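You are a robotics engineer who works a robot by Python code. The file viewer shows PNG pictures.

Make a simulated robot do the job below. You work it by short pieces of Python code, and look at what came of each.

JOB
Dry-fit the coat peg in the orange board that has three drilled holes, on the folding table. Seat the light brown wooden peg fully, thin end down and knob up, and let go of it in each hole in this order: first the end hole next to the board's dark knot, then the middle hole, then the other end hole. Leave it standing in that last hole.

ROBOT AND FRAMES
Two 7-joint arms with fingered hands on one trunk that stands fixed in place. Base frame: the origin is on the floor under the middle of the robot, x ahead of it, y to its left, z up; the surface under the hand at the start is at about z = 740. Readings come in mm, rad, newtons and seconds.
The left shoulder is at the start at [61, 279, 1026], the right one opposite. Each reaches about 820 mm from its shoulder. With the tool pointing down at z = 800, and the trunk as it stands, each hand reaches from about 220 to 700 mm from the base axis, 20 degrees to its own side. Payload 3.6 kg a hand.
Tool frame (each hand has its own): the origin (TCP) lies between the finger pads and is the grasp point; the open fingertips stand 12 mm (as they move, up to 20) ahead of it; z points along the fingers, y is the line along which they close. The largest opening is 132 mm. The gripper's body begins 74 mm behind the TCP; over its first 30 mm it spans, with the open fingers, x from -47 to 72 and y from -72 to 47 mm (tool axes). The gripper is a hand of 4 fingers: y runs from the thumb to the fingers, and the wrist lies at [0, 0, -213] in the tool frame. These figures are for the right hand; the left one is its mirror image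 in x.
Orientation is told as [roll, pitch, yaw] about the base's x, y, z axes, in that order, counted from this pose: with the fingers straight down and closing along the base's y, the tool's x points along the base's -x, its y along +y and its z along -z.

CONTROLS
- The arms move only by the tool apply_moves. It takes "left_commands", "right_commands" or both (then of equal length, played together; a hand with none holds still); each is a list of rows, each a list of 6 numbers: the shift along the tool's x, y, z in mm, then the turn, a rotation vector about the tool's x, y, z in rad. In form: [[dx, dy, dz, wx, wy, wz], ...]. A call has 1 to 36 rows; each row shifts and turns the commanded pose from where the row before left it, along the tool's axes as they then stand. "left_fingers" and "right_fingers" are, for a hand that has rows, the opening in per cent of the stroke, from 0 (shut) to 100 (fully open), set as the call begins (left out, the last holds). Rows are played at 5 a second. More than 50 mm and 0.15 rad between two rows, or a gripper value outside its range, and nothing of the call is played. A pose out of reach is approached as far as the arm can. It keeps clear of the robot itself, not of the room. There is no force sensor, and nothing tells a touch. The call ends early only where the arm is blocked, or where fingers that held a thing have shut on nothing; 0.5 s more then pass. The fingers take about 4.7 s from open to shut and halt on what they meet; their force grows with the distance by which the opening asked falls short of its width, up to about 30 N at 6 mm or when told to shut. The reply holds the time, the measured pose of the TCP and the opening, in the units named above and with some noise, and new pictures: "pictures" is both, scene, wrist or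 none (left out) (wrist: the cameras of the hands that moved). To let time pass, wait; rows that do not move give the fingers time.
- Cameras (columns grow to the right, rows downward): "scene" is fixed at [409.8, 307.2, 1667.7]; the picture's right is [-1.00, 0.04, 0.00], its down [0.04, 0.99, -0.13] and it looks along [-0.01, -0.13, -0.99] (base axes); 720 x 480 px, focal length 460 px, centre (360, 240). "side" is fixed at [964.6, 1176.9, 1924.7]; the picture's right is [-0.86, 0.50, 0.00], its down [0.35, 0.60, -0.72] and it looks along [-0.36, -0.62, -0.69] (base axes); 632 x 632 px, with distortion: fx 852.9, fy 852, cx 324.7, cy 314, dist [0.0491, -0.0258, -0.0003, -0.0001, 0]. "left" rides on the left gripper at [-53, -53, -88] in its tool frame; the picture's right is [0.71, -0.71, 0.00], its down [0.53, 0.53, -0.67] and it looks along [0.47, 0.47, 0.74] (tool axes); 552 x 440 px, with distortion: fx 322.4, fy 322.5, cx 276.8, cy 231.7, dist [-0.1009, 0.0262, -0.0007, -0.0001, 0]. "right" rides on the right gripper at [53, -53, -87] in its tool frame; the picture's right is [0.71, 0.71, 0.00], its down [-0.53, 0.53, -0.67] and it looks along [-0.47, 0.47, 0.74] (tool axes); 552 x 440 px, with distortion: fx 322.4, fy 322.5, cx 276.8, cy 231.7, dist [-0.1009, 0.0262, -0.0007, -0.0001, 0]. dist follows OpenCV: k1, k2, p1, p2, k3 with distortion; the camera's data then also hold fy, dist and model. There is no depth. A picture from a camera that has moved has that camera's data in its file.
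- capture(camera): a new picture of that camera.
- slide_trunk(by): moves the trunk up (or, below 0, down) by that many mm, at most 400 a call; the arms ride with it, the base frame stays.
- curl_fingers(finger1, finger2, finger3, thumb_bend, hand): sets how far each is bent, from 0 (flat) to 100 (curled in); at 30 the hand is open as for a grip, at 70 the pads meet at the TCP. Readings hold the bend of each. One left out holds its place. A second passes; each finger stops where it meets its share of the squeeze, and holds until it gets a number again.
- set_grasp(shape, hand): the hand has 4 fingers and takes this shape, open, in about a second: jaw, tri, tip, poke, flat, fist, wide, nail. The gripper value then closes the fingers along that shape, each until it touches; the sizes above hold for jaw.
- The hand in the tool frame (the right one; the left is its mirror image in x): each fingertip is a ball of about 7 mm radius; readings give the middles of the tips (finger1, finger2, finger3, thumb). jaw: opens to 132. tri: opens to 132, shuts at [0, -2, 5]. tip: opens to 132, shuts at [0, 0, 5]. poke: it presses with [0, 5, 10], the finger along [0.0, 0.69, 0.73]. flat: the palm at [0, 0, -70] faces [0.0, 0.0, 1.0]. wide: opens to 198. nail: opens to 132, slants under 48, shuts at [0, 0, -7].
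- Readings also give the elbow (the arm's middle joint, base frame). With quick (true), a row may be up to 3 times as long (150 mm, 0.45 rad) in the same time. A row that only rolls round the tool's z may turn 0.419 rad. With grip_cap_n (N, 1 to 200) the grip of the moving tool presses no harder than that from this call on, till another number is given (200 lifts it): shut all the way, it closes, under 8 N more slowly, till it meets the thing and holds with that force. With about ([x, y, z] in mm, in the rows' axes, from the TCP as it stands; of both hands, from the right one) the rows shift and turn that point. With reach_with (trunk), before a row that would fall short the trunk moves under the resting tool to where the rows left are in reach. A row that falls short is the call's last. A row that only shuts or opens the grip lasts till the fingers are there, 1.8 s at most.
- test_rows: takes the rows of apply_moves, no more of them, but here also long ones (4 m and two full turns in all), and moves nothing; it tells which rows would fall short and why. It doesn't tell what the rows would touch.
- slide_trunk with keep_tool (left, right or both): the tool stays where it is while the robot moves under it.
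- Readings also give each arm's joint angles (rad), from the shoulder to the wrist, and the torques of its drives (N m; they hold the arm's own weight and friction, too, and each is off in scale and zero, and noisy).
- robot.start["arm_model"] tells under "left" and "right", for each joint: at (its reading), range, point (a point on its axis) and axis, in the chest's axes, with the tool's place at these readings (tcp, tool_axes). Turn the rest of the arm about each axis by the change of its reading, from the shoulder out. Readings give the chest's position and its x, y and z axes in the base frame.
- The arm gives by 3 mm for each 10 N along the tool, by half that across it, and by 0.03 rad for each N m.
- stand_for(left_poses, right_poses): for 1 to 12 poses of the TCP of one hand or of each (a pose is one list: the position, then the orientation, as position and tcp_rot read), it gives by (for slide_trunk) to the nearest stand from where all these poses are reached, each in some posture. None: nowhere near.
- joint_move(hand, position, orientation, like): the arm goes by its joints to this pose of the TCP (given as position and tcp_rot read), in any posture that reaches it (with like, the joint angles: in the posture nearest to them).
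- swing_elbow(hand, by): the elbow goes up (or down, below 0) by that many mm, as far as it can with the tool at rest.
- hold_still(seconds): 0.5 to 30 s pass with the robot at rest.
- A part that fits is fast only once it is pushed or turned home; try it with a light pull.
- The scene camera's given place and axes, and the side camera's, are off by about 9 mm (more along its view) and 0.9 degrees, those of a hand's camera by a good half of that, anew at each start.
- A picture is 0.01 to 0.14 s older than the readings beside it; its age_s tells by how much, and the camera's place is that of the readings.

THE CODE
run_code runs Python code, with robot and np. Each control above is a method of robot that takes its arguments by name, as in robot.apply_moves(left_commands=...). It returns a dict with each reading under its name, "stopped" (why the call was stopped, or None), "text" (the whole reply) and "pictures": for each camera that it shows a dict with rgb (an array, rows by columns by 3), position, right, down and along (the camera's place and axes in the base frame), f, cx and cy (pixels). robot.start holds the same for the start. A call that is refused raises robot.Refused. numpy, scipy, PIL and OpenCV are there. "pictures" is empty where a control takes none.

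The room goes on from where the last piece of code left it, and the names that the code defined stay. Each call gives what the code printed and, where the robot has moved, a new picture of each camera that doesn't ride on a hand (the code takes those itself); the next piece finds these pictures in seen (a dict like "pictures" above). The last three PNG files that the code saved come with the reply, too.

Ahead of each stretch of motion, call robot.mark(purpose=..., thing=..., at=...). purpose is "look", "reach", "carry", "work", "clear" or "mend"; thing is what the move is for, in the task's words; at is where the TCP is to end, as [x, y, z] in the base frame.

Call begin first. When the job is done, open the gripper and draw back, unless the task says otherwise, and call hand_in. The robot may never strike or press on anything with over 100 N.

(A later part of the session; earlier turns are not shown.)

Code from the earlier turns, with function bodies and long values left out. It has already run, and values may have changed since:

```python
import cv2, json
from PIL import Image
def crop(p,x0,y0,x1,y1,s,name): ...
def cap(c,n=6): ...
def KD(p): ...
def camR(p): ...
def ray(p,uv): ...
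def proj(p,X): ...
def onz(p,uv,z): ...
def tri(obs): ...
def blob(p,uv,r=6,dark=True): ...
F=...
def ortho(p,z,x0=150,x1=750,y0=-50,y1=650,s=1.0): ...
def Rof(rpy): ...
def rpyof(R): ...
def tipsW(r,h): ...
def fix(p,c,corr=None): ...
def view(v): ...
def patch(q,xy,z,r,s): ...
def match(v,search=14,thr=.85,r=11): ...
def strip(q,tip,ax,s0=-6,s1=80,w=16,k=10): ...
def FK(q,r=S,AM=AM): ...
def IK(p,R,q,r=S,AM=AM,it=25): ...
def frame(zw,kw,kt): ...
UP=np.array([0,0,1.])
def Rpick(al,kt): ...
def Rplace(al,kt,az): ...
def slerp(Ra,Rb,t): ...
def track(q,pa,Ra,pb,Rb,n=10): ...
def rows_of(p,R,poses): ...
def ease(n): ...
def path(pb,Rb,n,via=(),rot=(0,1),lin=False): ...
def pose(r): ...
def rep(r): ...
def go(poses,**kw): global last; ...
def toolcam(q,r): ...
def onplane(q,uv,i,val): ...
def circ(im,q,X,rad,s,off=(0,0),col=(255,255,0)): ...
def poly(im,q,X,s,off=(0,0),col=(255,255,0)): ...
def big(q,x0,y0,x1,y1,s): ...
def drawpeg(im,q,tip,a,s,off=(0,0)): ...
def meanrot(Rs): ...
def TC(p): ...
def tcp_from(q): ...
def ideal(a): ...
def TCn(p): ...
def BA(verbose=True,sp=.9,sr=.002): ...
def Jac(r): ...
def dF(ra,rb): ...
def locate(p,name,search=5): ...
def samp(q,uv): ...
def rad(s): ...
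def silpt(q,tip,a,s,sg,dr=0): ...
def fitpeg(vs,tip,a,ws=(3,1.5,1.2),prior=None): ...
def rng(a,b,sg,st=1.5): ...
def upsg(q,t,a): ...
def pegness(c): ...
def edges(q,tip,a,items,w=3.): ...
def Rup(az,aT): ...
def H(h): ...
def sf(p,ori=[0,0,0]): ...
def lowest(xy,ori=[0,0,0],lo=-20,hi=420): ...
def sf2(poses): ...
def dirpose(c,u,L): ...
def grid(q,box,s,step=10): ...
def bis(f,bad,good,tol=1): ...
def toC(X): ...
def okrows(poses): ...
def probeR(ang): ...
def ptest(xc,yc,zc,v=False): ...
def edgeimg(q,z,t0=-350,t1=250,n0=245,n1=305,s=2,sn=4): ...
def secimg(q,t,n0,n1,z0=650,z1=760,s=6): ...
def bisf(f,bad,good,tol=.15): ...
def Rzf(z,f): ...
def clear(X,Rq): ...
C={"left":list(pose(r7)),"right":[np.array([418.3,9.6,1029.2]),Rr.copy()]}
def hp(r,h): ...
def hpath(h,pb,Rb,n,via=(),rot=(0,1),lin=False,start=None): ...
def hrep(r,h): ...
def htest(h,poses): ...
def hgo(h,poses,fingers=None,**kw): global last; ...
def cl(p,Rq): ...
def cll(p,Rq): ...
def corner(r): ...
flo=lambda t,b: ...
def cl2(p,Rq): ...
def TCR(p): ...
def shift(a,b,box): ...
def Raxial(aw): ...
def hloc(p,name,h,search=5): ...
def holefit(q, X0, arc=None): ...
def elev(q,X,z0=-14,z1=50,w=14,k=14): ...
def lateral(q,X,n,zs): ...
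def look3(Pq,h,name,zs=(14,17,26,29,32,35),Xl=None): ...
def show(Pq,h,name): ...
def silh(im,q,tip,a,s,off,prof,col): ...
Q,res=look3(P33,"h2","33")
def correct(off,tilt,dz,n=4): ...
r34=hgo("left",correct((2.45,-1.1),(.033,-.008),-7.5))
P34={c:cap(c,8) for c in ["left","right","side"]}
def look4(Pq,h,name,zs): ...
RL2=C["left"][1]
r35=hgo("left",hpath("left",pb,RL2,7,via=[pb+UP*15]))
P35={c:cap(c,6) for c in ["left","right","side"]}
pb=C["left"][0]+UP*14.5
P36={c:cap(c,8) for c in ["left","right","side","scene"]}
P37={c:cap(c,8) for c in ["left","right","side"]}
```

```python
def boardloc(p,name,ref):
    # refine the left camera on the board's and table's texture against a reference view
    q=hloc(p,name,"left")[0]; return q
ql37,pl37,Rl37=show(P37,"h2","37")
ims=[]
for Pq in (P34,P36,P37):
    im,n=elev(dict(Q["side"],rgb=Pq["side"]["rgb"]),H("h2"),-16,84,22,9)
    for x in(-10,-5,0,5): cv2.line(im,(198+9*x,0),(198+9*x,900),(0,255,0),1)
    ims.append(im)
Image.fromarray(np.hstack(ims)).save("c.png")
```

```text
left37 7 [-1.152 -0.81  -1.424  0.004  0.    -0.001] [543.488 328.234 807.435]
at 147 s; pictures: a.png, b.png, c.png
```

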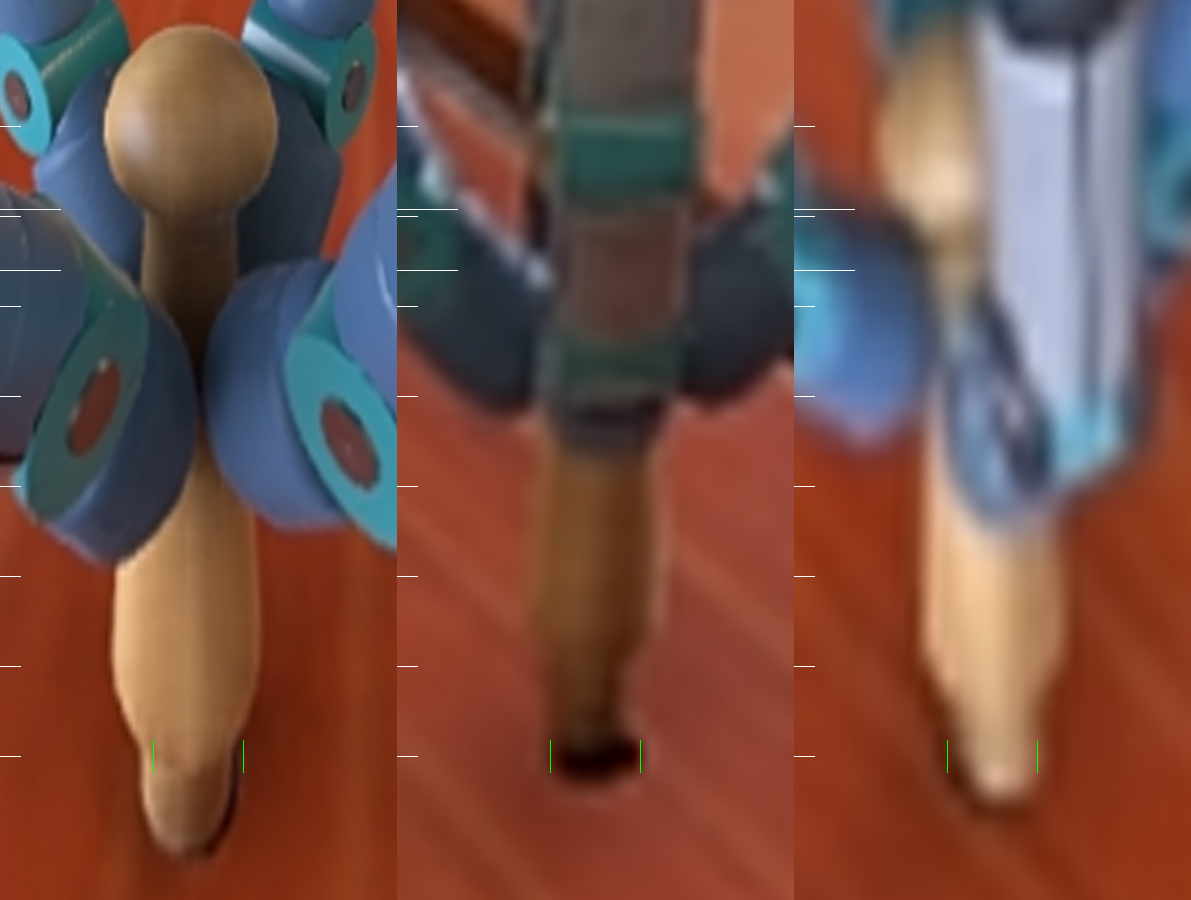

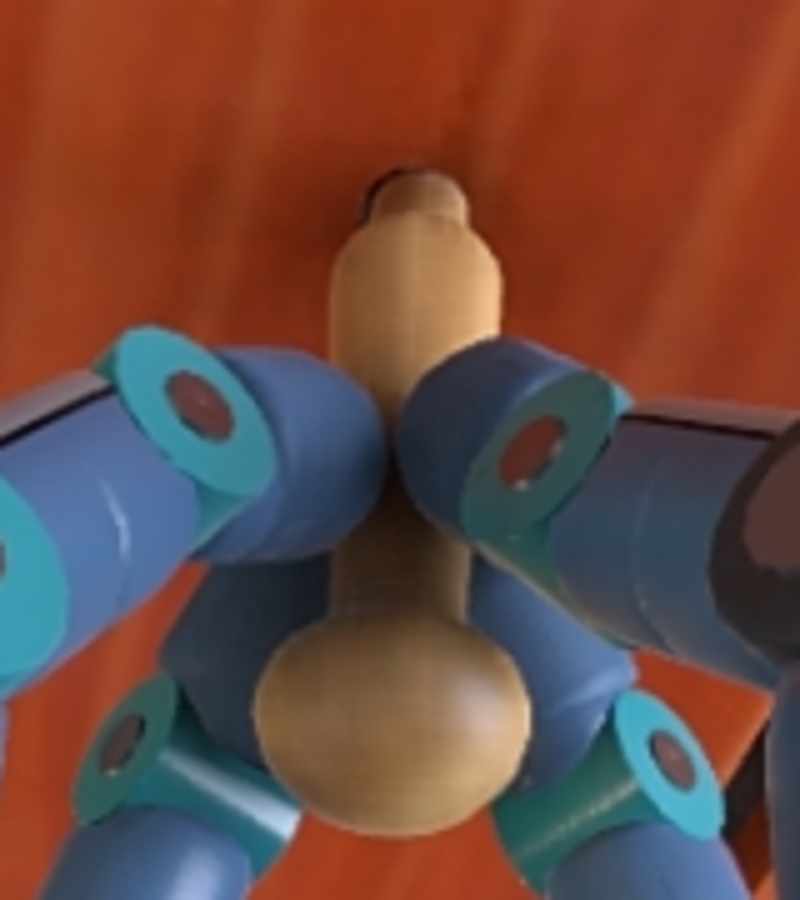

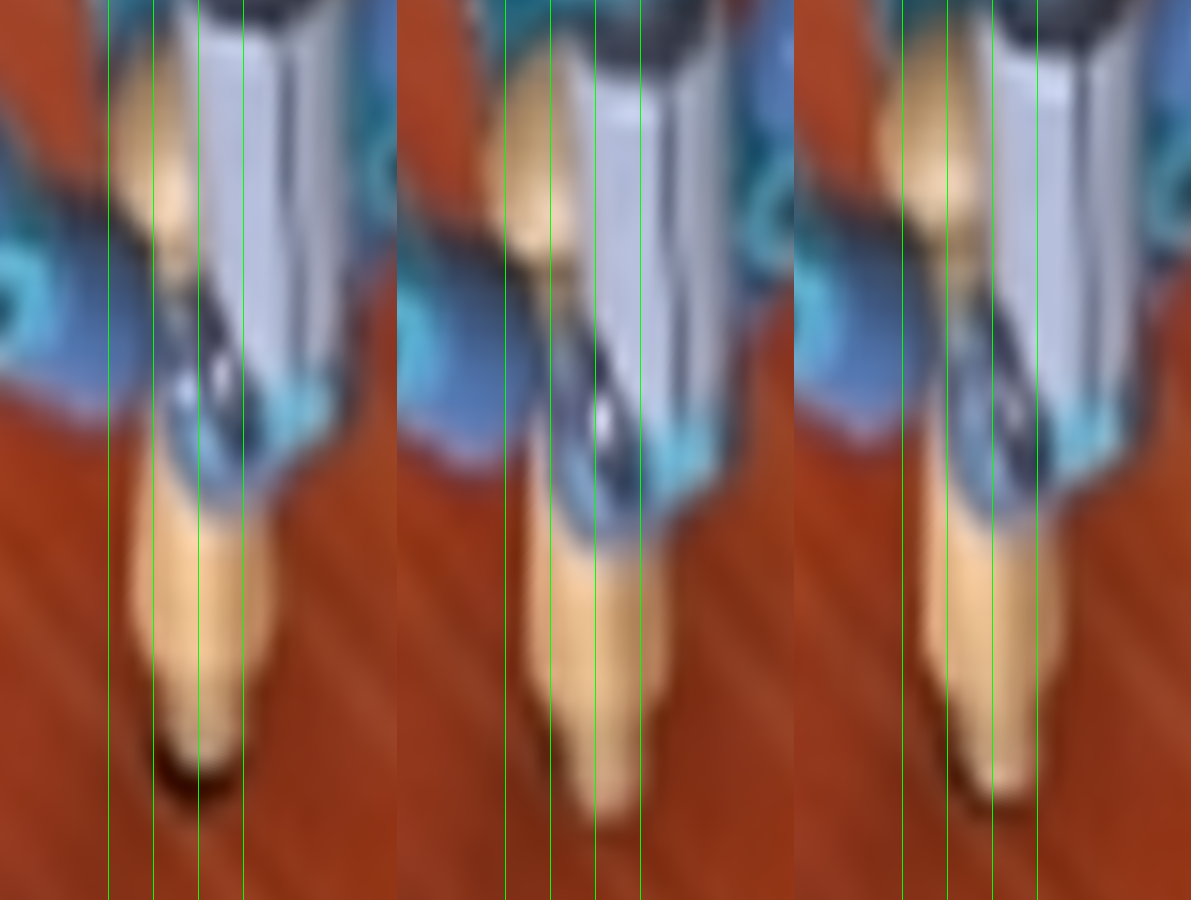

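```python
r38=hgo("left",correct((-.1,1.6),(-.024,.054),0.,3))
P38={c:cap(c,8) for c in ["left","right","side"]}
look4(P38,"h2","38",(4,7,15,18,21)); Image.open("a.png").save("c.png"); _=show(P38,"h2","38")
```

```text
left t 147.5 stopped None | p [542.6 326.8 806.5] err [ 0.874 -0.676 -0.071] rot err [ 4.073  4.106 -1.08 ] gap 6.8
  tips [[-8.6, -0.2, 6.0], [0.3, 8.9, 6.0], [11.0, -0.4, 4.8], [0.1, -10.1, 4.5]] bend [68.0, 68.0, 68.0, 67.0]
  q [1.953, 1.086, -2.14, 1.485, -0.995, 1.03, 1.85] tau [9.21, 2.25, 3.89, -2.41, -0.12, -0.03, 0.05] elbow [302.1, 447.9, 1147.0] chest [22.6, 0.7, 1016.8] [0.9948, 0.0, -0.1016]
left38 10 [-0.877 -0.449 -0.734  0.    -0.001  0.001] [542.224 328.326 807.445]
left hole [ 0.458 -0.347] 5.674669157444109
left n [-0.868 -0.497] lat [ 0.08 -0.15  0.25  0.3   0.25] w [ 9.6 12.3 16.  15.9 15.6]
right n [ 0.965 -0.264] lat [  nan   nan -2.65  0.45  0.45] w [ nan  nan  7.7 15.7 16.3]
side n [-0.893  0.449] lat [ 0.1  -0.02  0.28  0.3   0.4 ] w [ 7.6  8.6 15.1 15.2 15.1]
left38 10 [-0.877 -0.449 -0.734  0.    -0.001  0.001] [542.224 328.326 807.445]
at 148 s; pictures: scene, side, c.png, a.png, b.png
```

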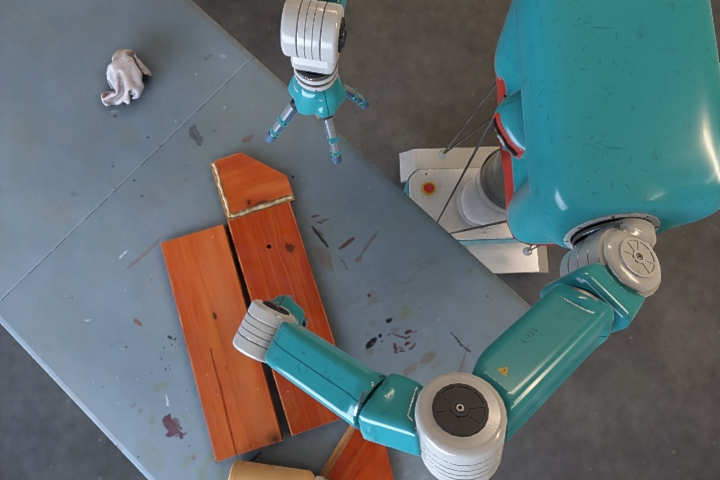

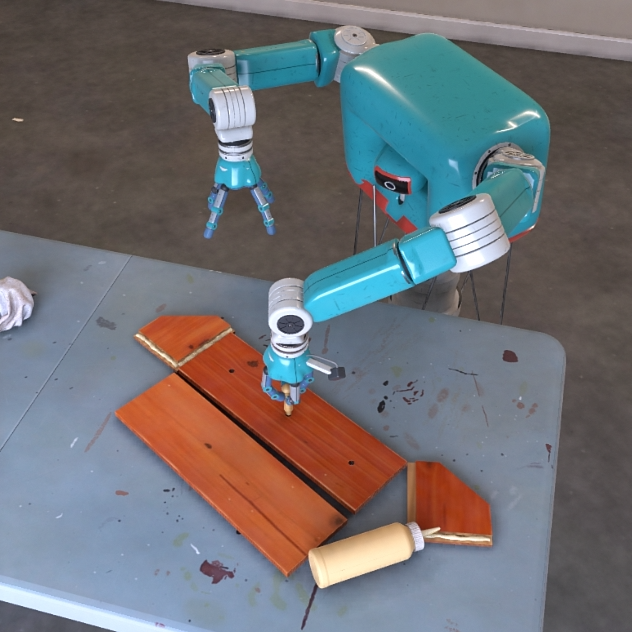

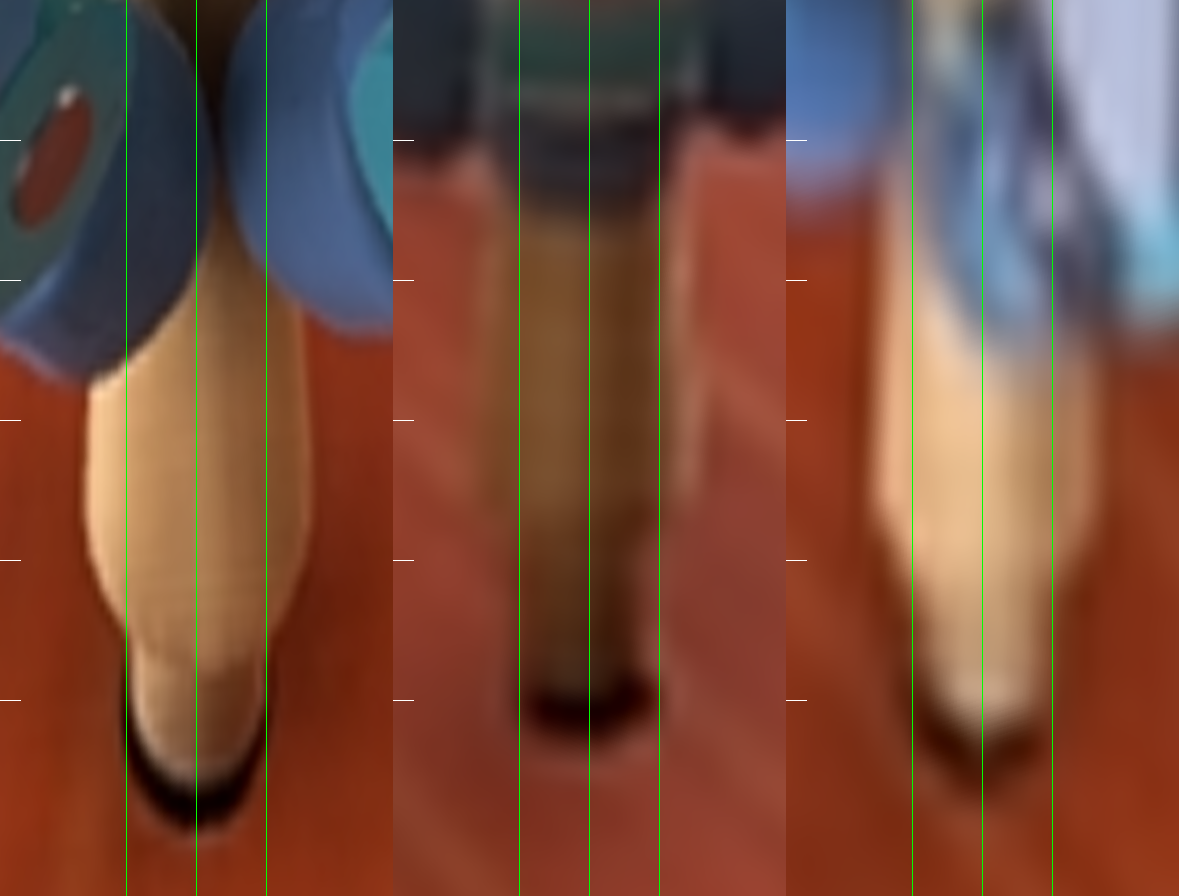

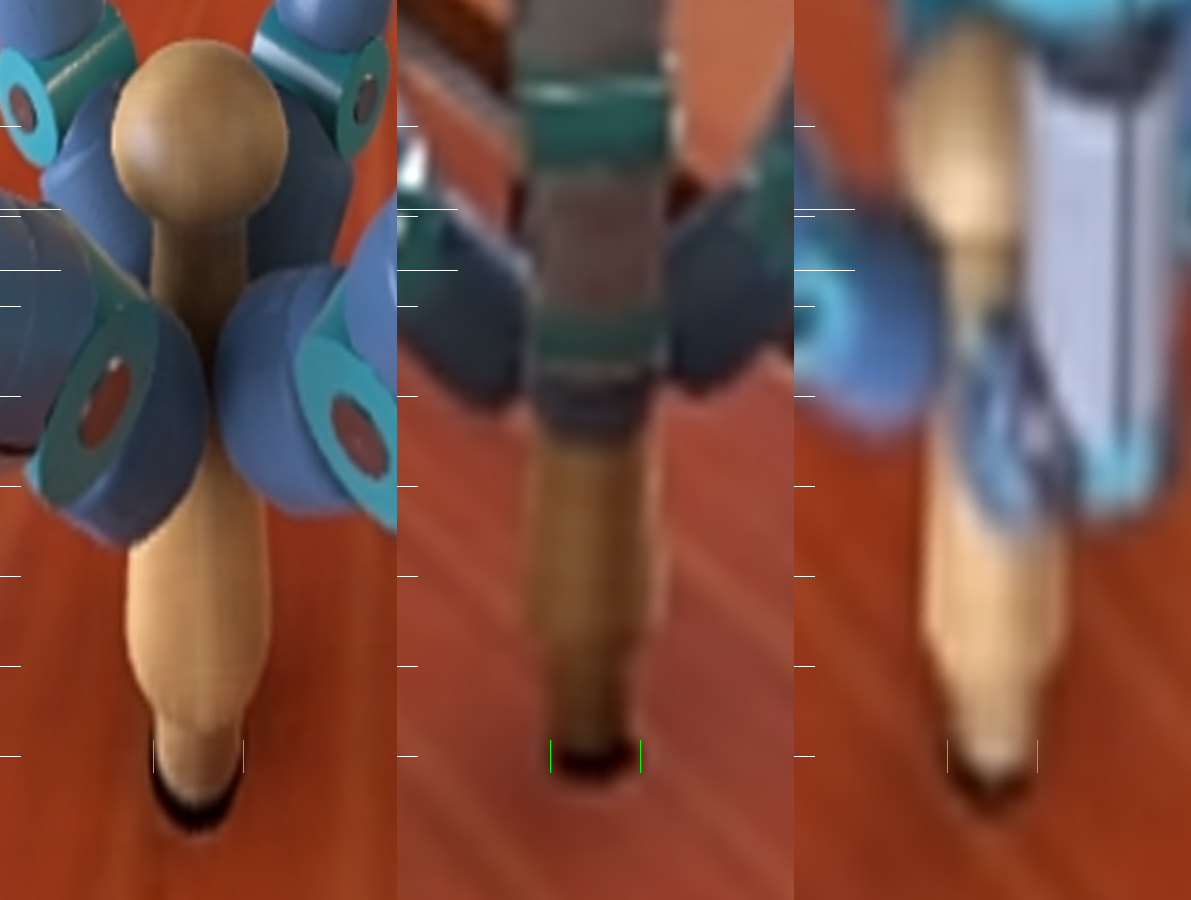

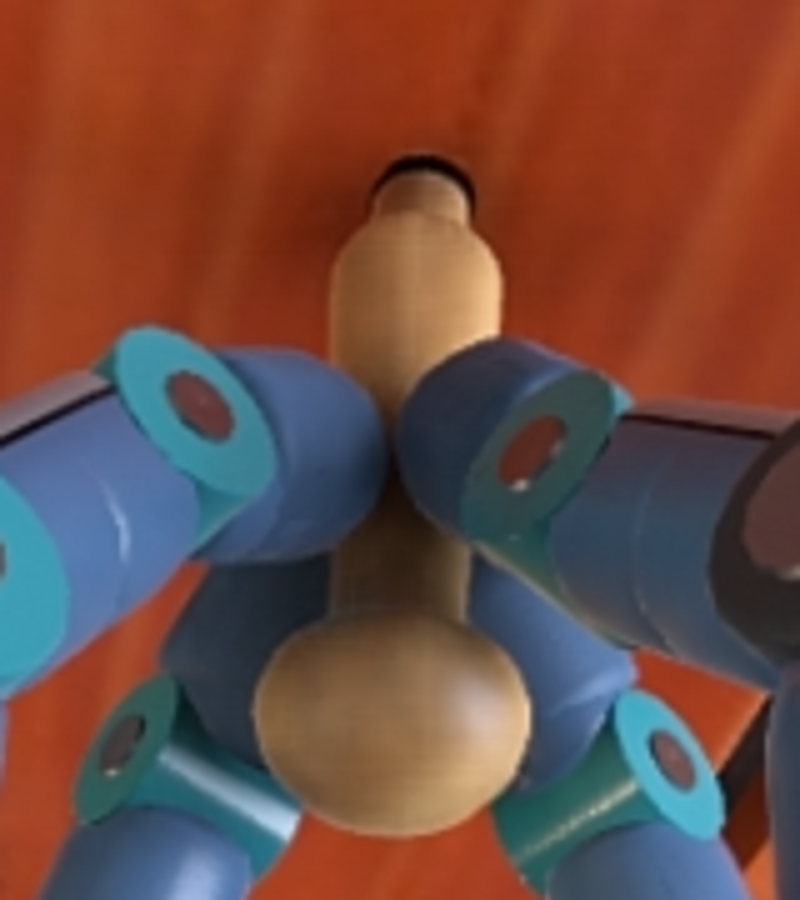

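```python
look4(P38,"h2","38b",(5,8,11,17,20,24))
```

```text
left38b 10 [-0.877 -0.449 -0.734  0.    -0.001  0.001] [542.224 328.326 807.445]
left hole [ 0.458 -0.347] 5.674669157444109
left n [-0.868 -0.497] lat [ 0.03 -0.07  0.08  0.28  0.28 -2.3 ] w [10.2 13.3 15.2 16.  15.8 20.1]
right n [ 0.965 -0.264] lat [ nan  nan  nan 0.5  0.53 0.45] w [ nan  nan  nan 15.6 15.9 17.3]
side n [-0.893  0.449] lat [ 0.05 -0.05  0.15  0.33  0.38  0.48] w [ 7.8  9.2 12.  15.3 15.2 15. ]
at 148 s; pictures: a.png, b.png
```

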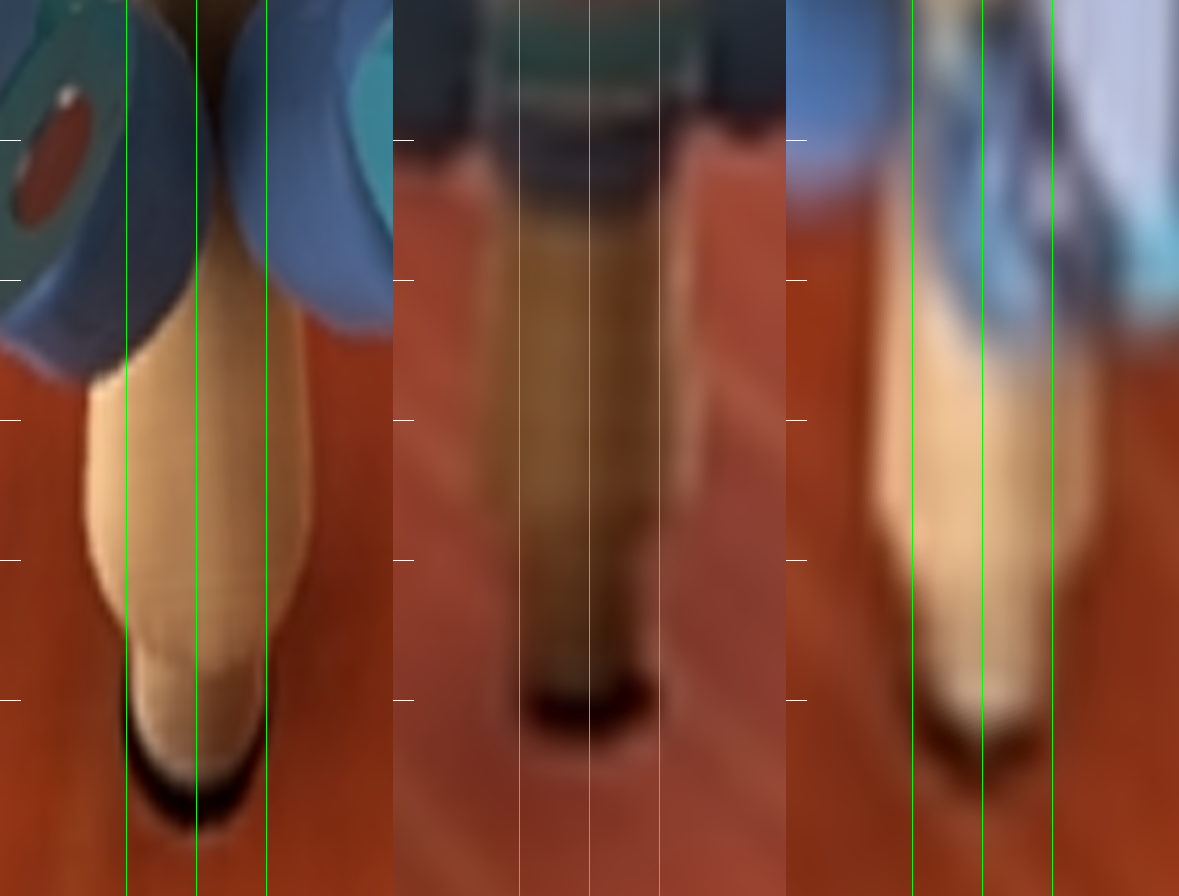

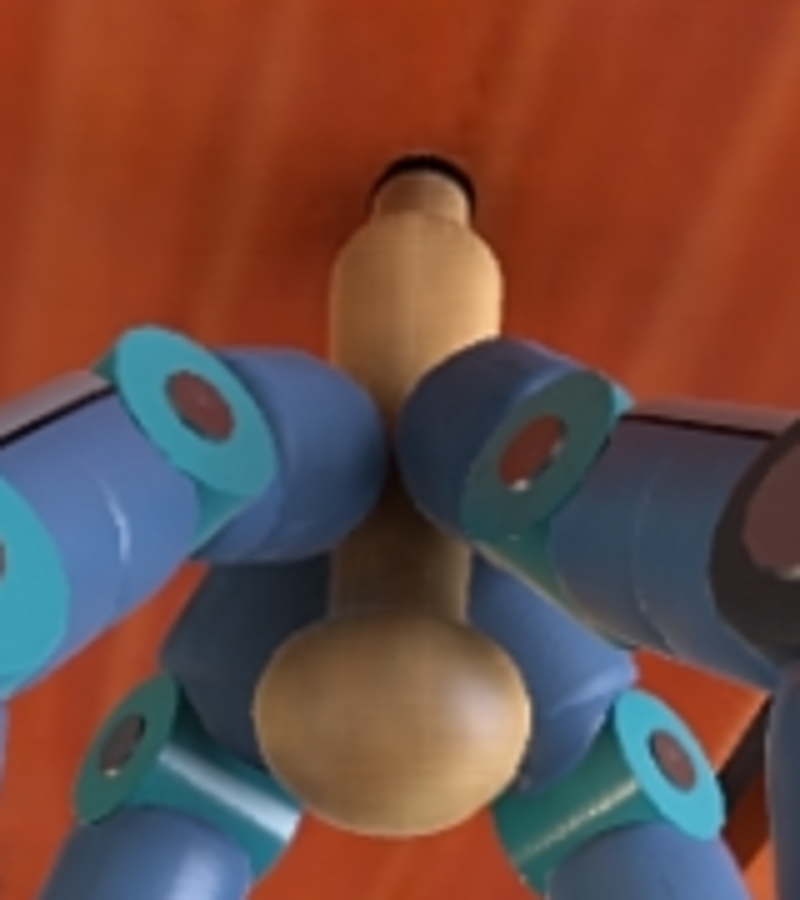

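```python
p,R=C["left"]; pb=p+np.array([-.15,-.2,-5.0])
robot.mark(purpose="work",thing="light brown wooden peg into the middle hole",at=pb.tolist())
r39=hgo("left",hpath("left",pb,R,4,lin=True))
print(dF(r38,r39)[0])
P39={c:cap(c) for c in("left","right","side")}
look4(P39,"h2","39",(3,6,9,12,15,19))
```

```text
left t 148.8 stopped None | p [541.6 326.5 804.1] err [ 0.024 -0.776  2.529] rot err [3.654 2.154 0.923] gap 6.8
  tips [[-8.6, -0.2, 6.0], [0.3, 8.9, 6.0], [11.0, -0.4, 4.8], [0.1, -10.1, 4.5]] bend [68.0, 69.0, 68.0, 67.0]
  q [1.946, 1.084, -2.142, 1.487, -0.998, 1.023, 1.852] tau [8.0, 1.33, 2.85, -1.9, -0.05, 0.09, 0.01] elbow [301.9, 447.7, 1147.9] chest [22.1, 0.6, 1016.9] [0.9949, 0.0, -0.1011]
[0.144 0.517 3.217]
left39 9 [ 0.182 -1.642  0.225  0.001  0.     0.001] [541.644 328.255 804.326]
left hole [-0.214  0.163] 6.5842728823218435
left n [-0.864 -0.503] lat [0.2  0.38 0.55 0.55 0.6  0.58] w [12.2 14.4 15.9 16.1 16.  15.7]
right n [ 0.965 -0.264] lat [  nan   nan   nan -3.65 -0.55 -0.4 ] w [ nan  nan  nan  6.3 17.3 16.4]
side n [-0.893  0.449] lat [0.7  0.65 0.88 0.9  0.8  0.78] w [ 7.7  9.9 13.2 14.1 14.7 14.6]
at 149 s; pictures: scene, side, a.png, b.png
```

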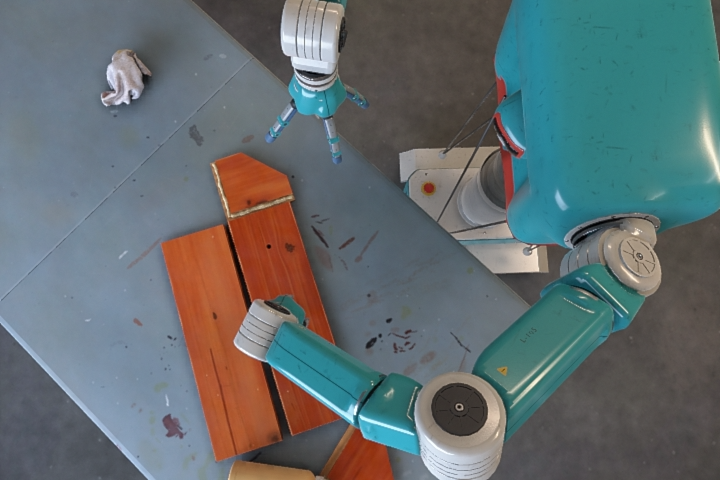

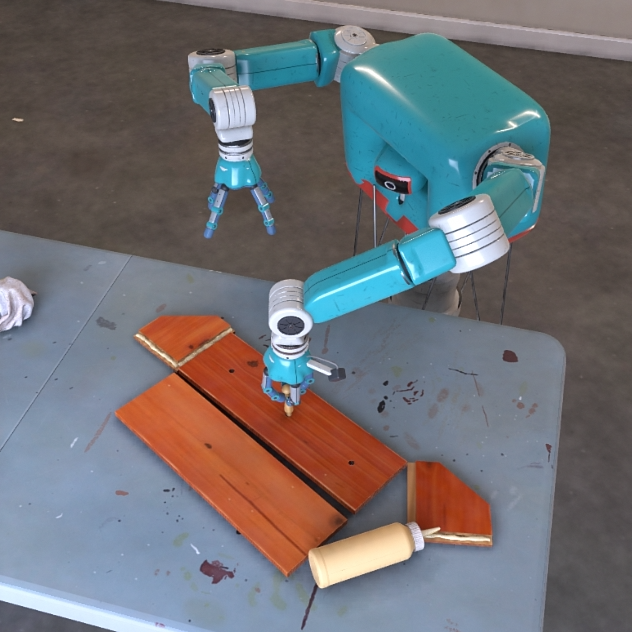

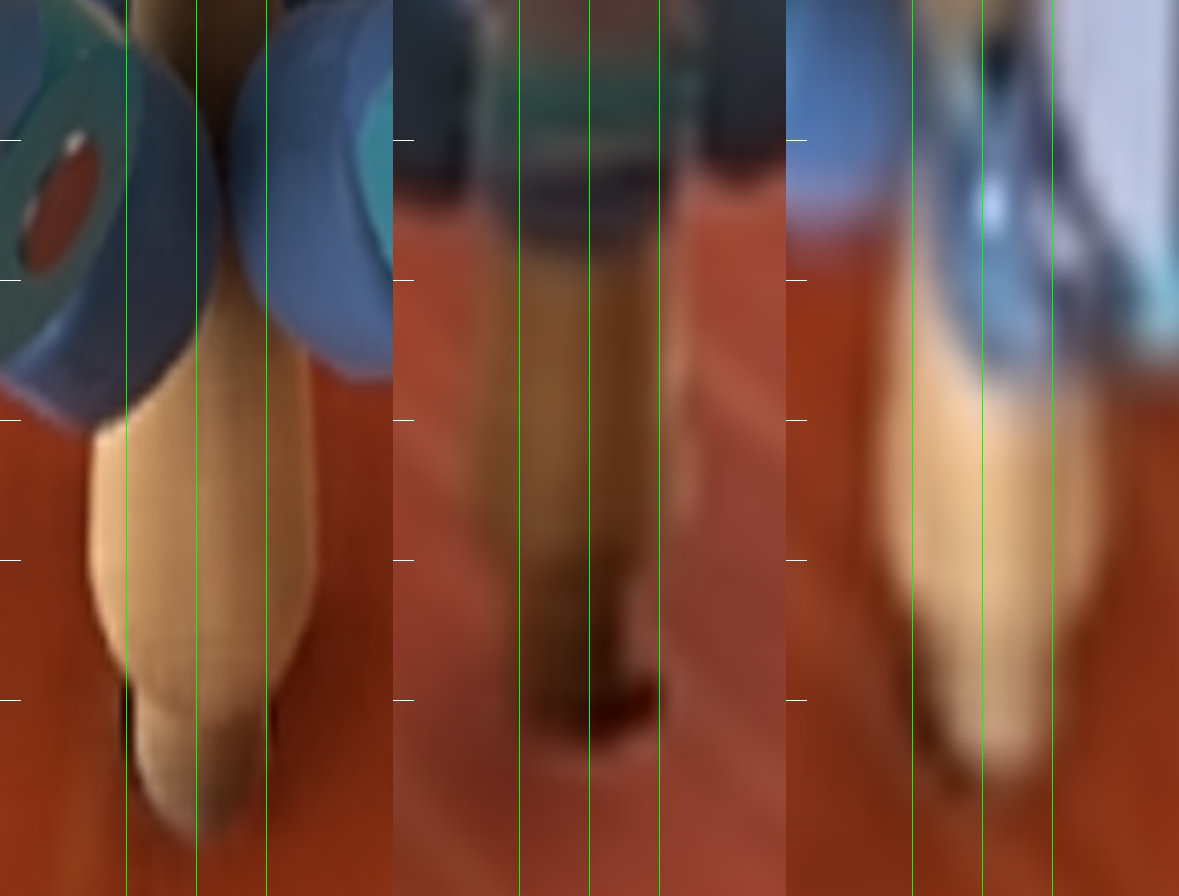

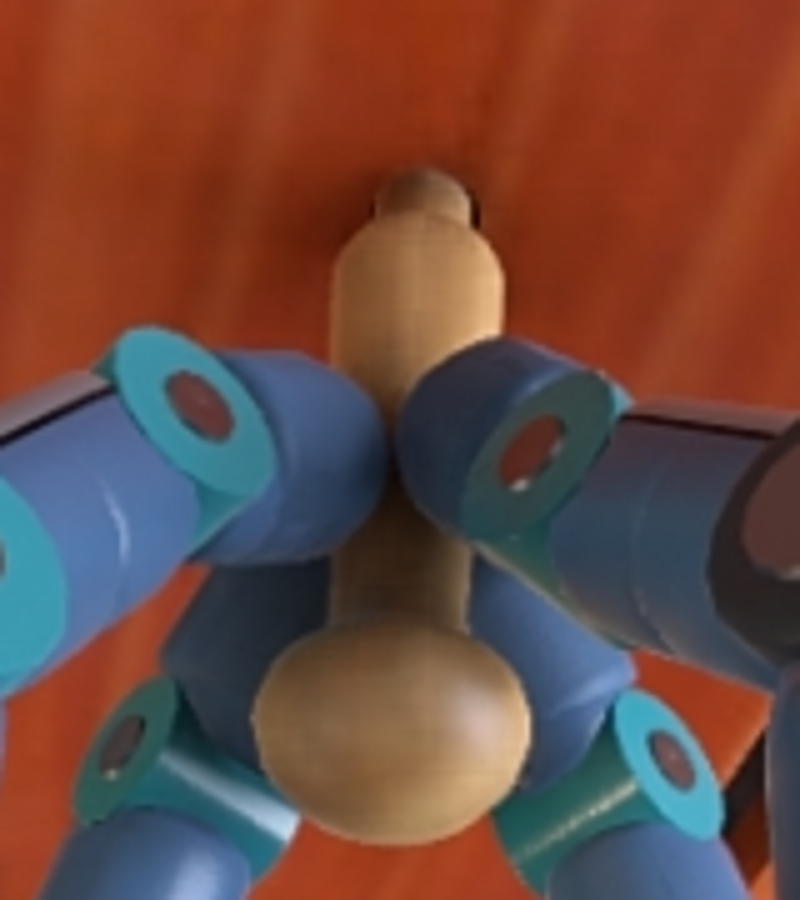

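```python
p,R=C["left"]; pb=p+np.array([1.0,-.7,0.4])
robot.mark(purpose="work",thing="light brown wooden peg into the middle hole",at=pb.tolist())
r40=hgo("left",hpath("left",pb,R,3,lin=True))
print(dF(r38,r40)[0])
P40={c:cap(c) for c in("left","right","side")}
look4(P40,"h2","40",(3,6,9,12,15,19))
```

```text
left t 149.9 stopped None | p [541.7 326.  804.6] err [-0.876 -0.576  2.629] rot err [3.654 2.154 0.923] gap 6.5
  tips [[-8.6, -0.2, 6.0], [0.3, 8.9, 6.0], [9.7, -0.1, 5.2], [0.1, -10.1, 4.5]] bend [68.0, 69.0, 68.0, 67.0]
  q [1.944, 1.079, -2.14, 1.48, -0.997, 1.025, 1.852] tau [7.64, 1.4, 3.18, -2.04, -0.08, 0.07, 0.03] elbow [301.6, 443.1, 1145.6] chest [22.2, 0.6, 1016.9] [0.9949, 0.0, -0.1011]
[-0.464  0.611  3.798]
left40 10 [ 0.513 -1.946 -0.279  0.     0.     0.001] [542.723 327.295 804.521]
left hole [-0.498  0.798] 6.186198495372353
left n [-0.866 -0.5  ] lat [-0.07  0.15  0.3   0.43  0.43  0.38] w [11.5 13.5 15.4 16.  15.9 15.4]
right n [ 0.965 -0.264] lat [  nan   nan   nan -3.12 -0.27  0.38] w [ nan  nan  nan  7.8 17.6 16.3]
side n [-0.893  0.449] lat [0.53 0.1  0.45 0.3  0.28 0.28] w [ 7.6 10.1 12.8 14.6 15.1 15. ]
at 150 s; pictures: scene, side, a.png, b.png
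```

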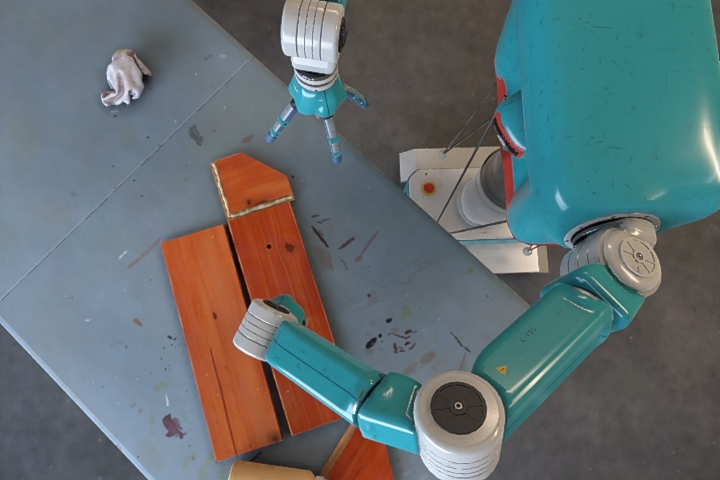

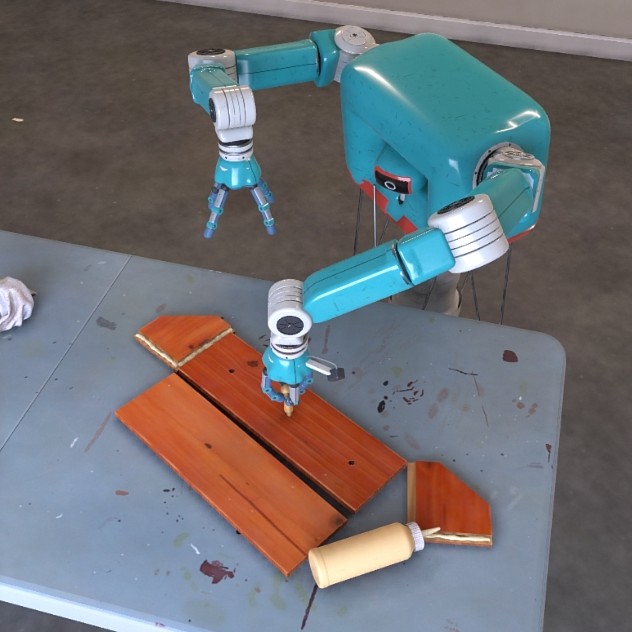

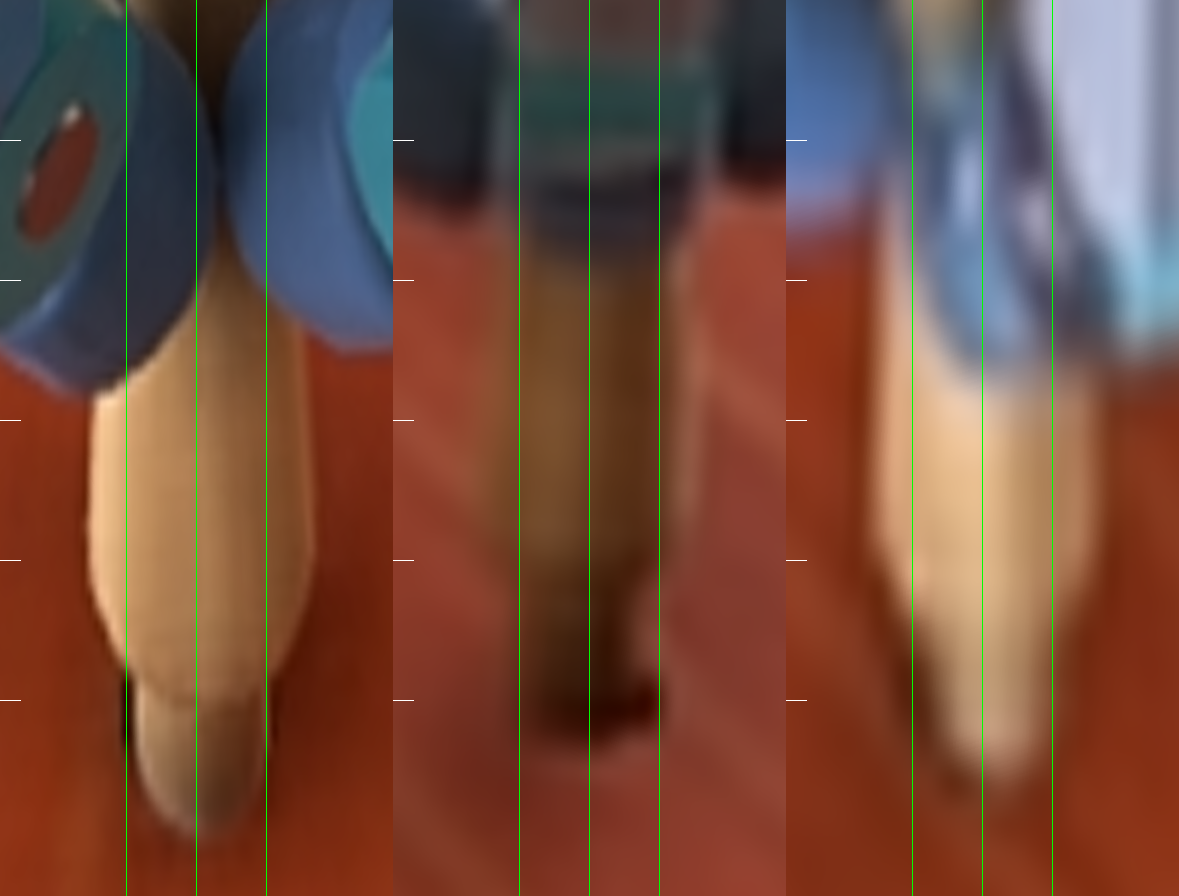

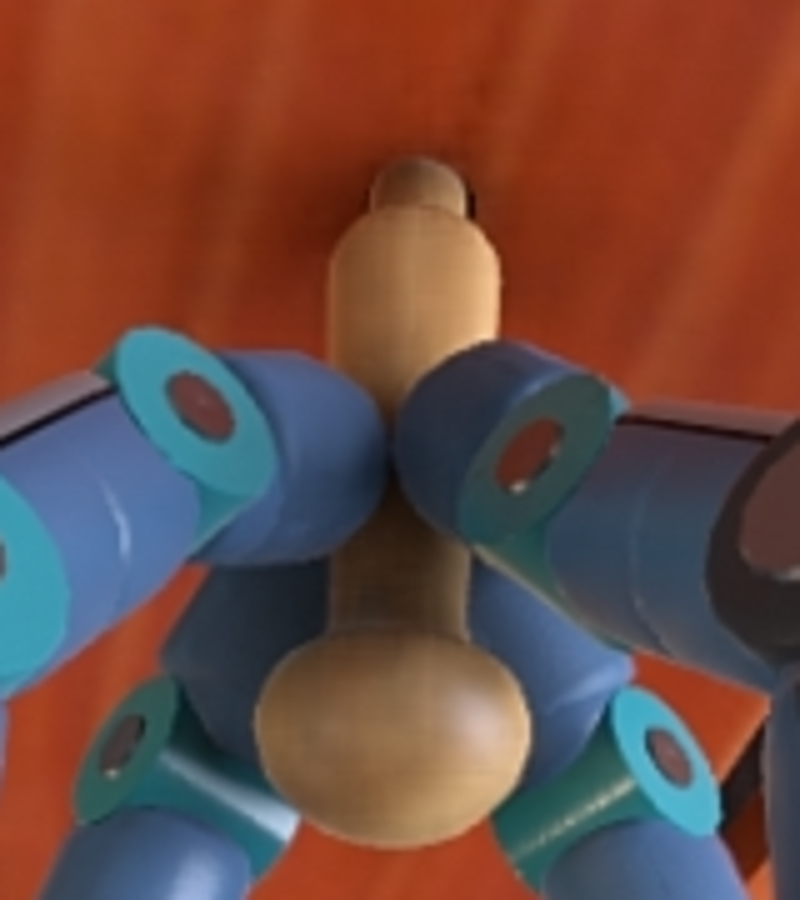

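```python
p,R=C["left"]; d=np.array([.72,-.7,0])
ps=[(p+UP*.9,R),(p+UP*1.6+d*.1,R),(p+UP*1.7+d*.4,R),(p+UP*1.7+d*.7,R),(p+UP*1.7+d,R)]
robot.mark(purpose="mend",thing="light brown wooden peg into the middle hole",at=ps[-1][0].tolist())
r41=hgo("left",ps)
print(dF(r38,r41)[0])
P41={c:cap(c) for c in("left","right","side")}
look4(P41,"h2","41",(3,6,9,12,15,19))
```

```text
left t 151.4 stopped None | p [544.2 325.  804.4] err [ 0.904 -0.876  0.729] rot err [4.63  1.951 2.947] gap 7.1
  tips [[-8.6, -0.2, 6.0], [0.3, 8.9, 6.0], [10.5, -0.5, 5.2], [0.1, -10.1, 4.5]] bend [68.0, 69.0, 68.0, 67.0]
  q [1.944, 1.077, -2.138, 1.48, -0.995, 1.026, 1.854] tau [9.54, 1.92, 4.4, -2.46, 0.0, -0.06, 0.03] elbow [303.6, 443.4, 1146.0] chest [22.5, 0.9, 1016.8] [0.9948, 0.0, -0.1015]
[-0.373  0.879 -0.322]
left41 11 [-0.284 -0.934 -0.923  0.    -0.001  0.001] [542.979 326.082 803.536]
left hole [ 0.154 -0.957] 5.9392617950269155
left n [-0.864 -0.503] lat [0.35 0.33 0.45 0.58 0.63 0.73] w [ 9.3 12.5 14.4 15.6 15.7 15.4]
right n [ 0.965 -0.264] lat [  nan   nan -3.17 -3.12  0.55  1.  ] w [ nan  nan  6.8  7.9 18.8 16.4]
side n [-0.893  0.449] lat [-0.62 -1.12 -1.05 -1.   -1.22 -1.22] w [ 7.7 10.  13.  14.1 14.9 14.7]
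at 151 s; pictures: scene, side, a.png, b.png
```

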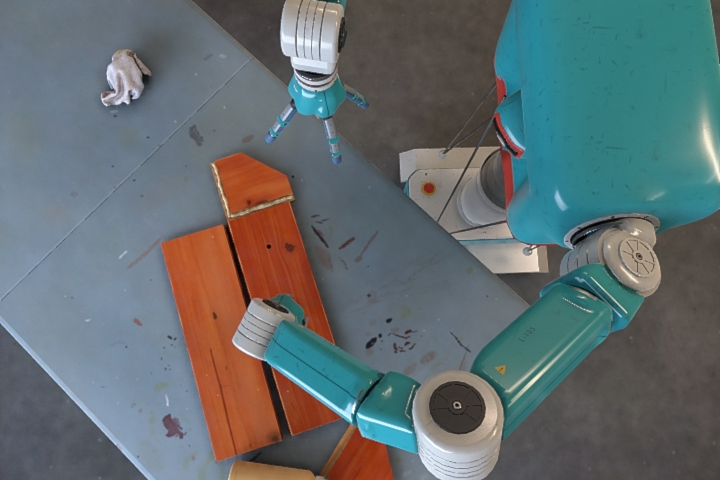

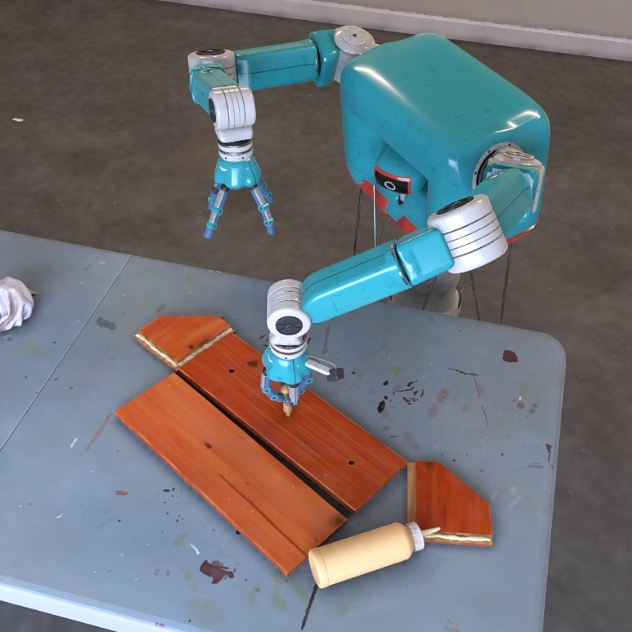

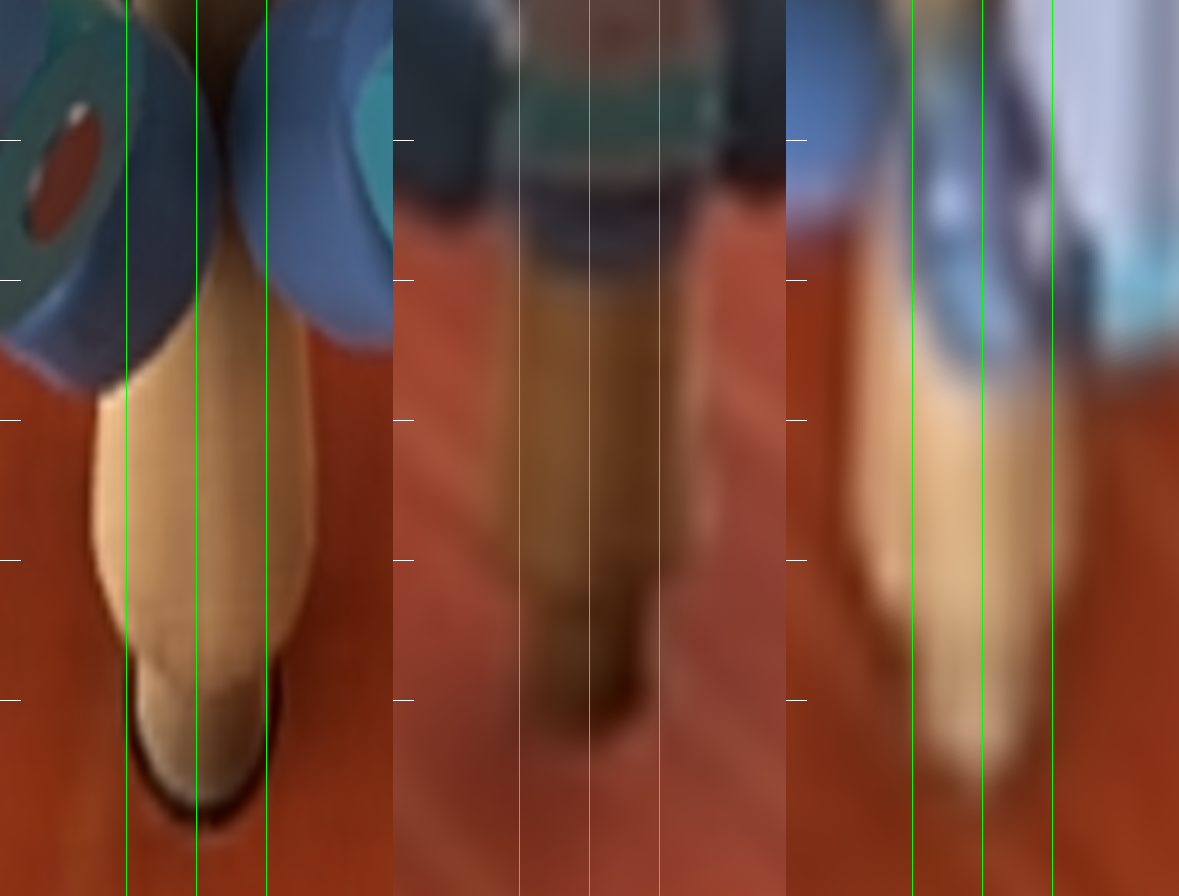

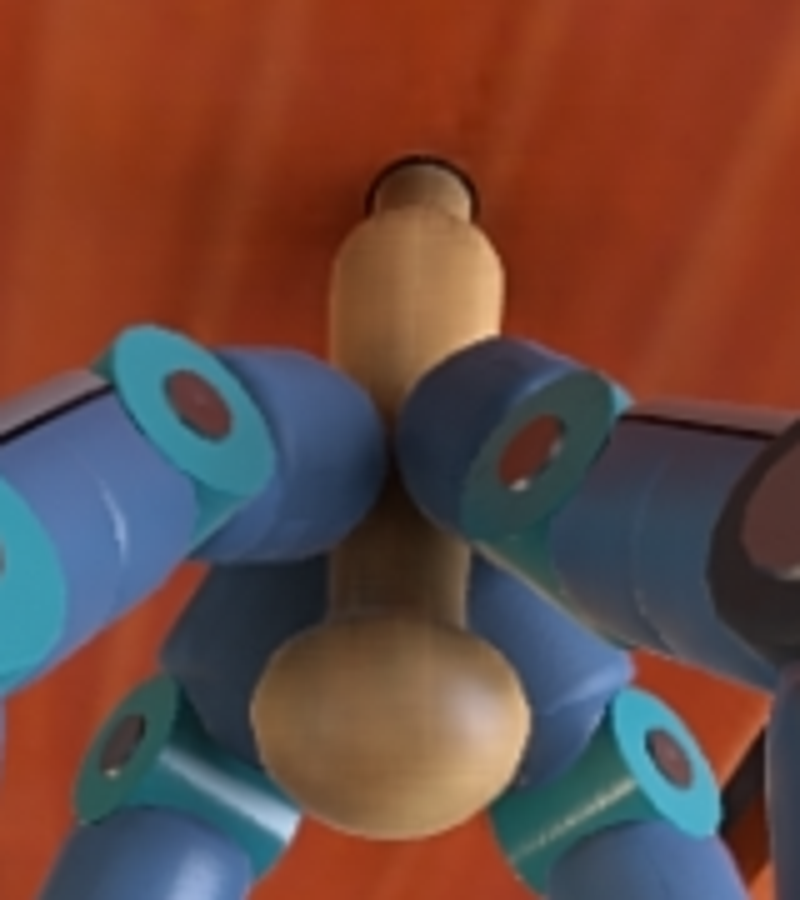

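```python
p,R=C["left"]; pb=p+np.array([0,.9,-13.0])
robot.mark(purpose="work",thing="light brown wooden peg into the middle hole",at=pb.tolist())
r42=hgo("left",hpath("left",pb,R,7,via=[p+np.array([0,0,-6.5])],lin=True))
print(dF(r38,r42)[0])
P42={c:cap(c) for c in("left","right","side")}
ql,pl,Rl=show(P42,"h2","42")
```

```text
left t 153.3 stopped None | p [543.  325.1 792.4] err [-0.296 -1.676  1.729] rot err [ 5.195 -0.218  0.975] gap 6.0
  tips [[-8.6, -0.2, 6.0], [0.3, 8.9, 6.0], [10.5, -0.5, 5.2], [-0.2, -11.5, 5.9]] bend [68.0, 68.0, 68.0, 68.0]
  q [1.923, 1.07, -2.14, 1.477, -1.004, 1.004, 1.854] tau [8.49, 1.51, 3.75, -2.3, 0.04, -0.09, -0.02] elbow [304.9, 445.6, 1140.4] chest [22.2, 0.8, 1016.9] [0.9949, 0.0, -0.1011]
[-0.826  0.93   2.267]
left42 10 [-0.499 -0.954 -0.09   0.001 -0.     0.001] [542.999 326.782 792.923]
at 153 s; pictures: scene, side, a.png, b.png
```

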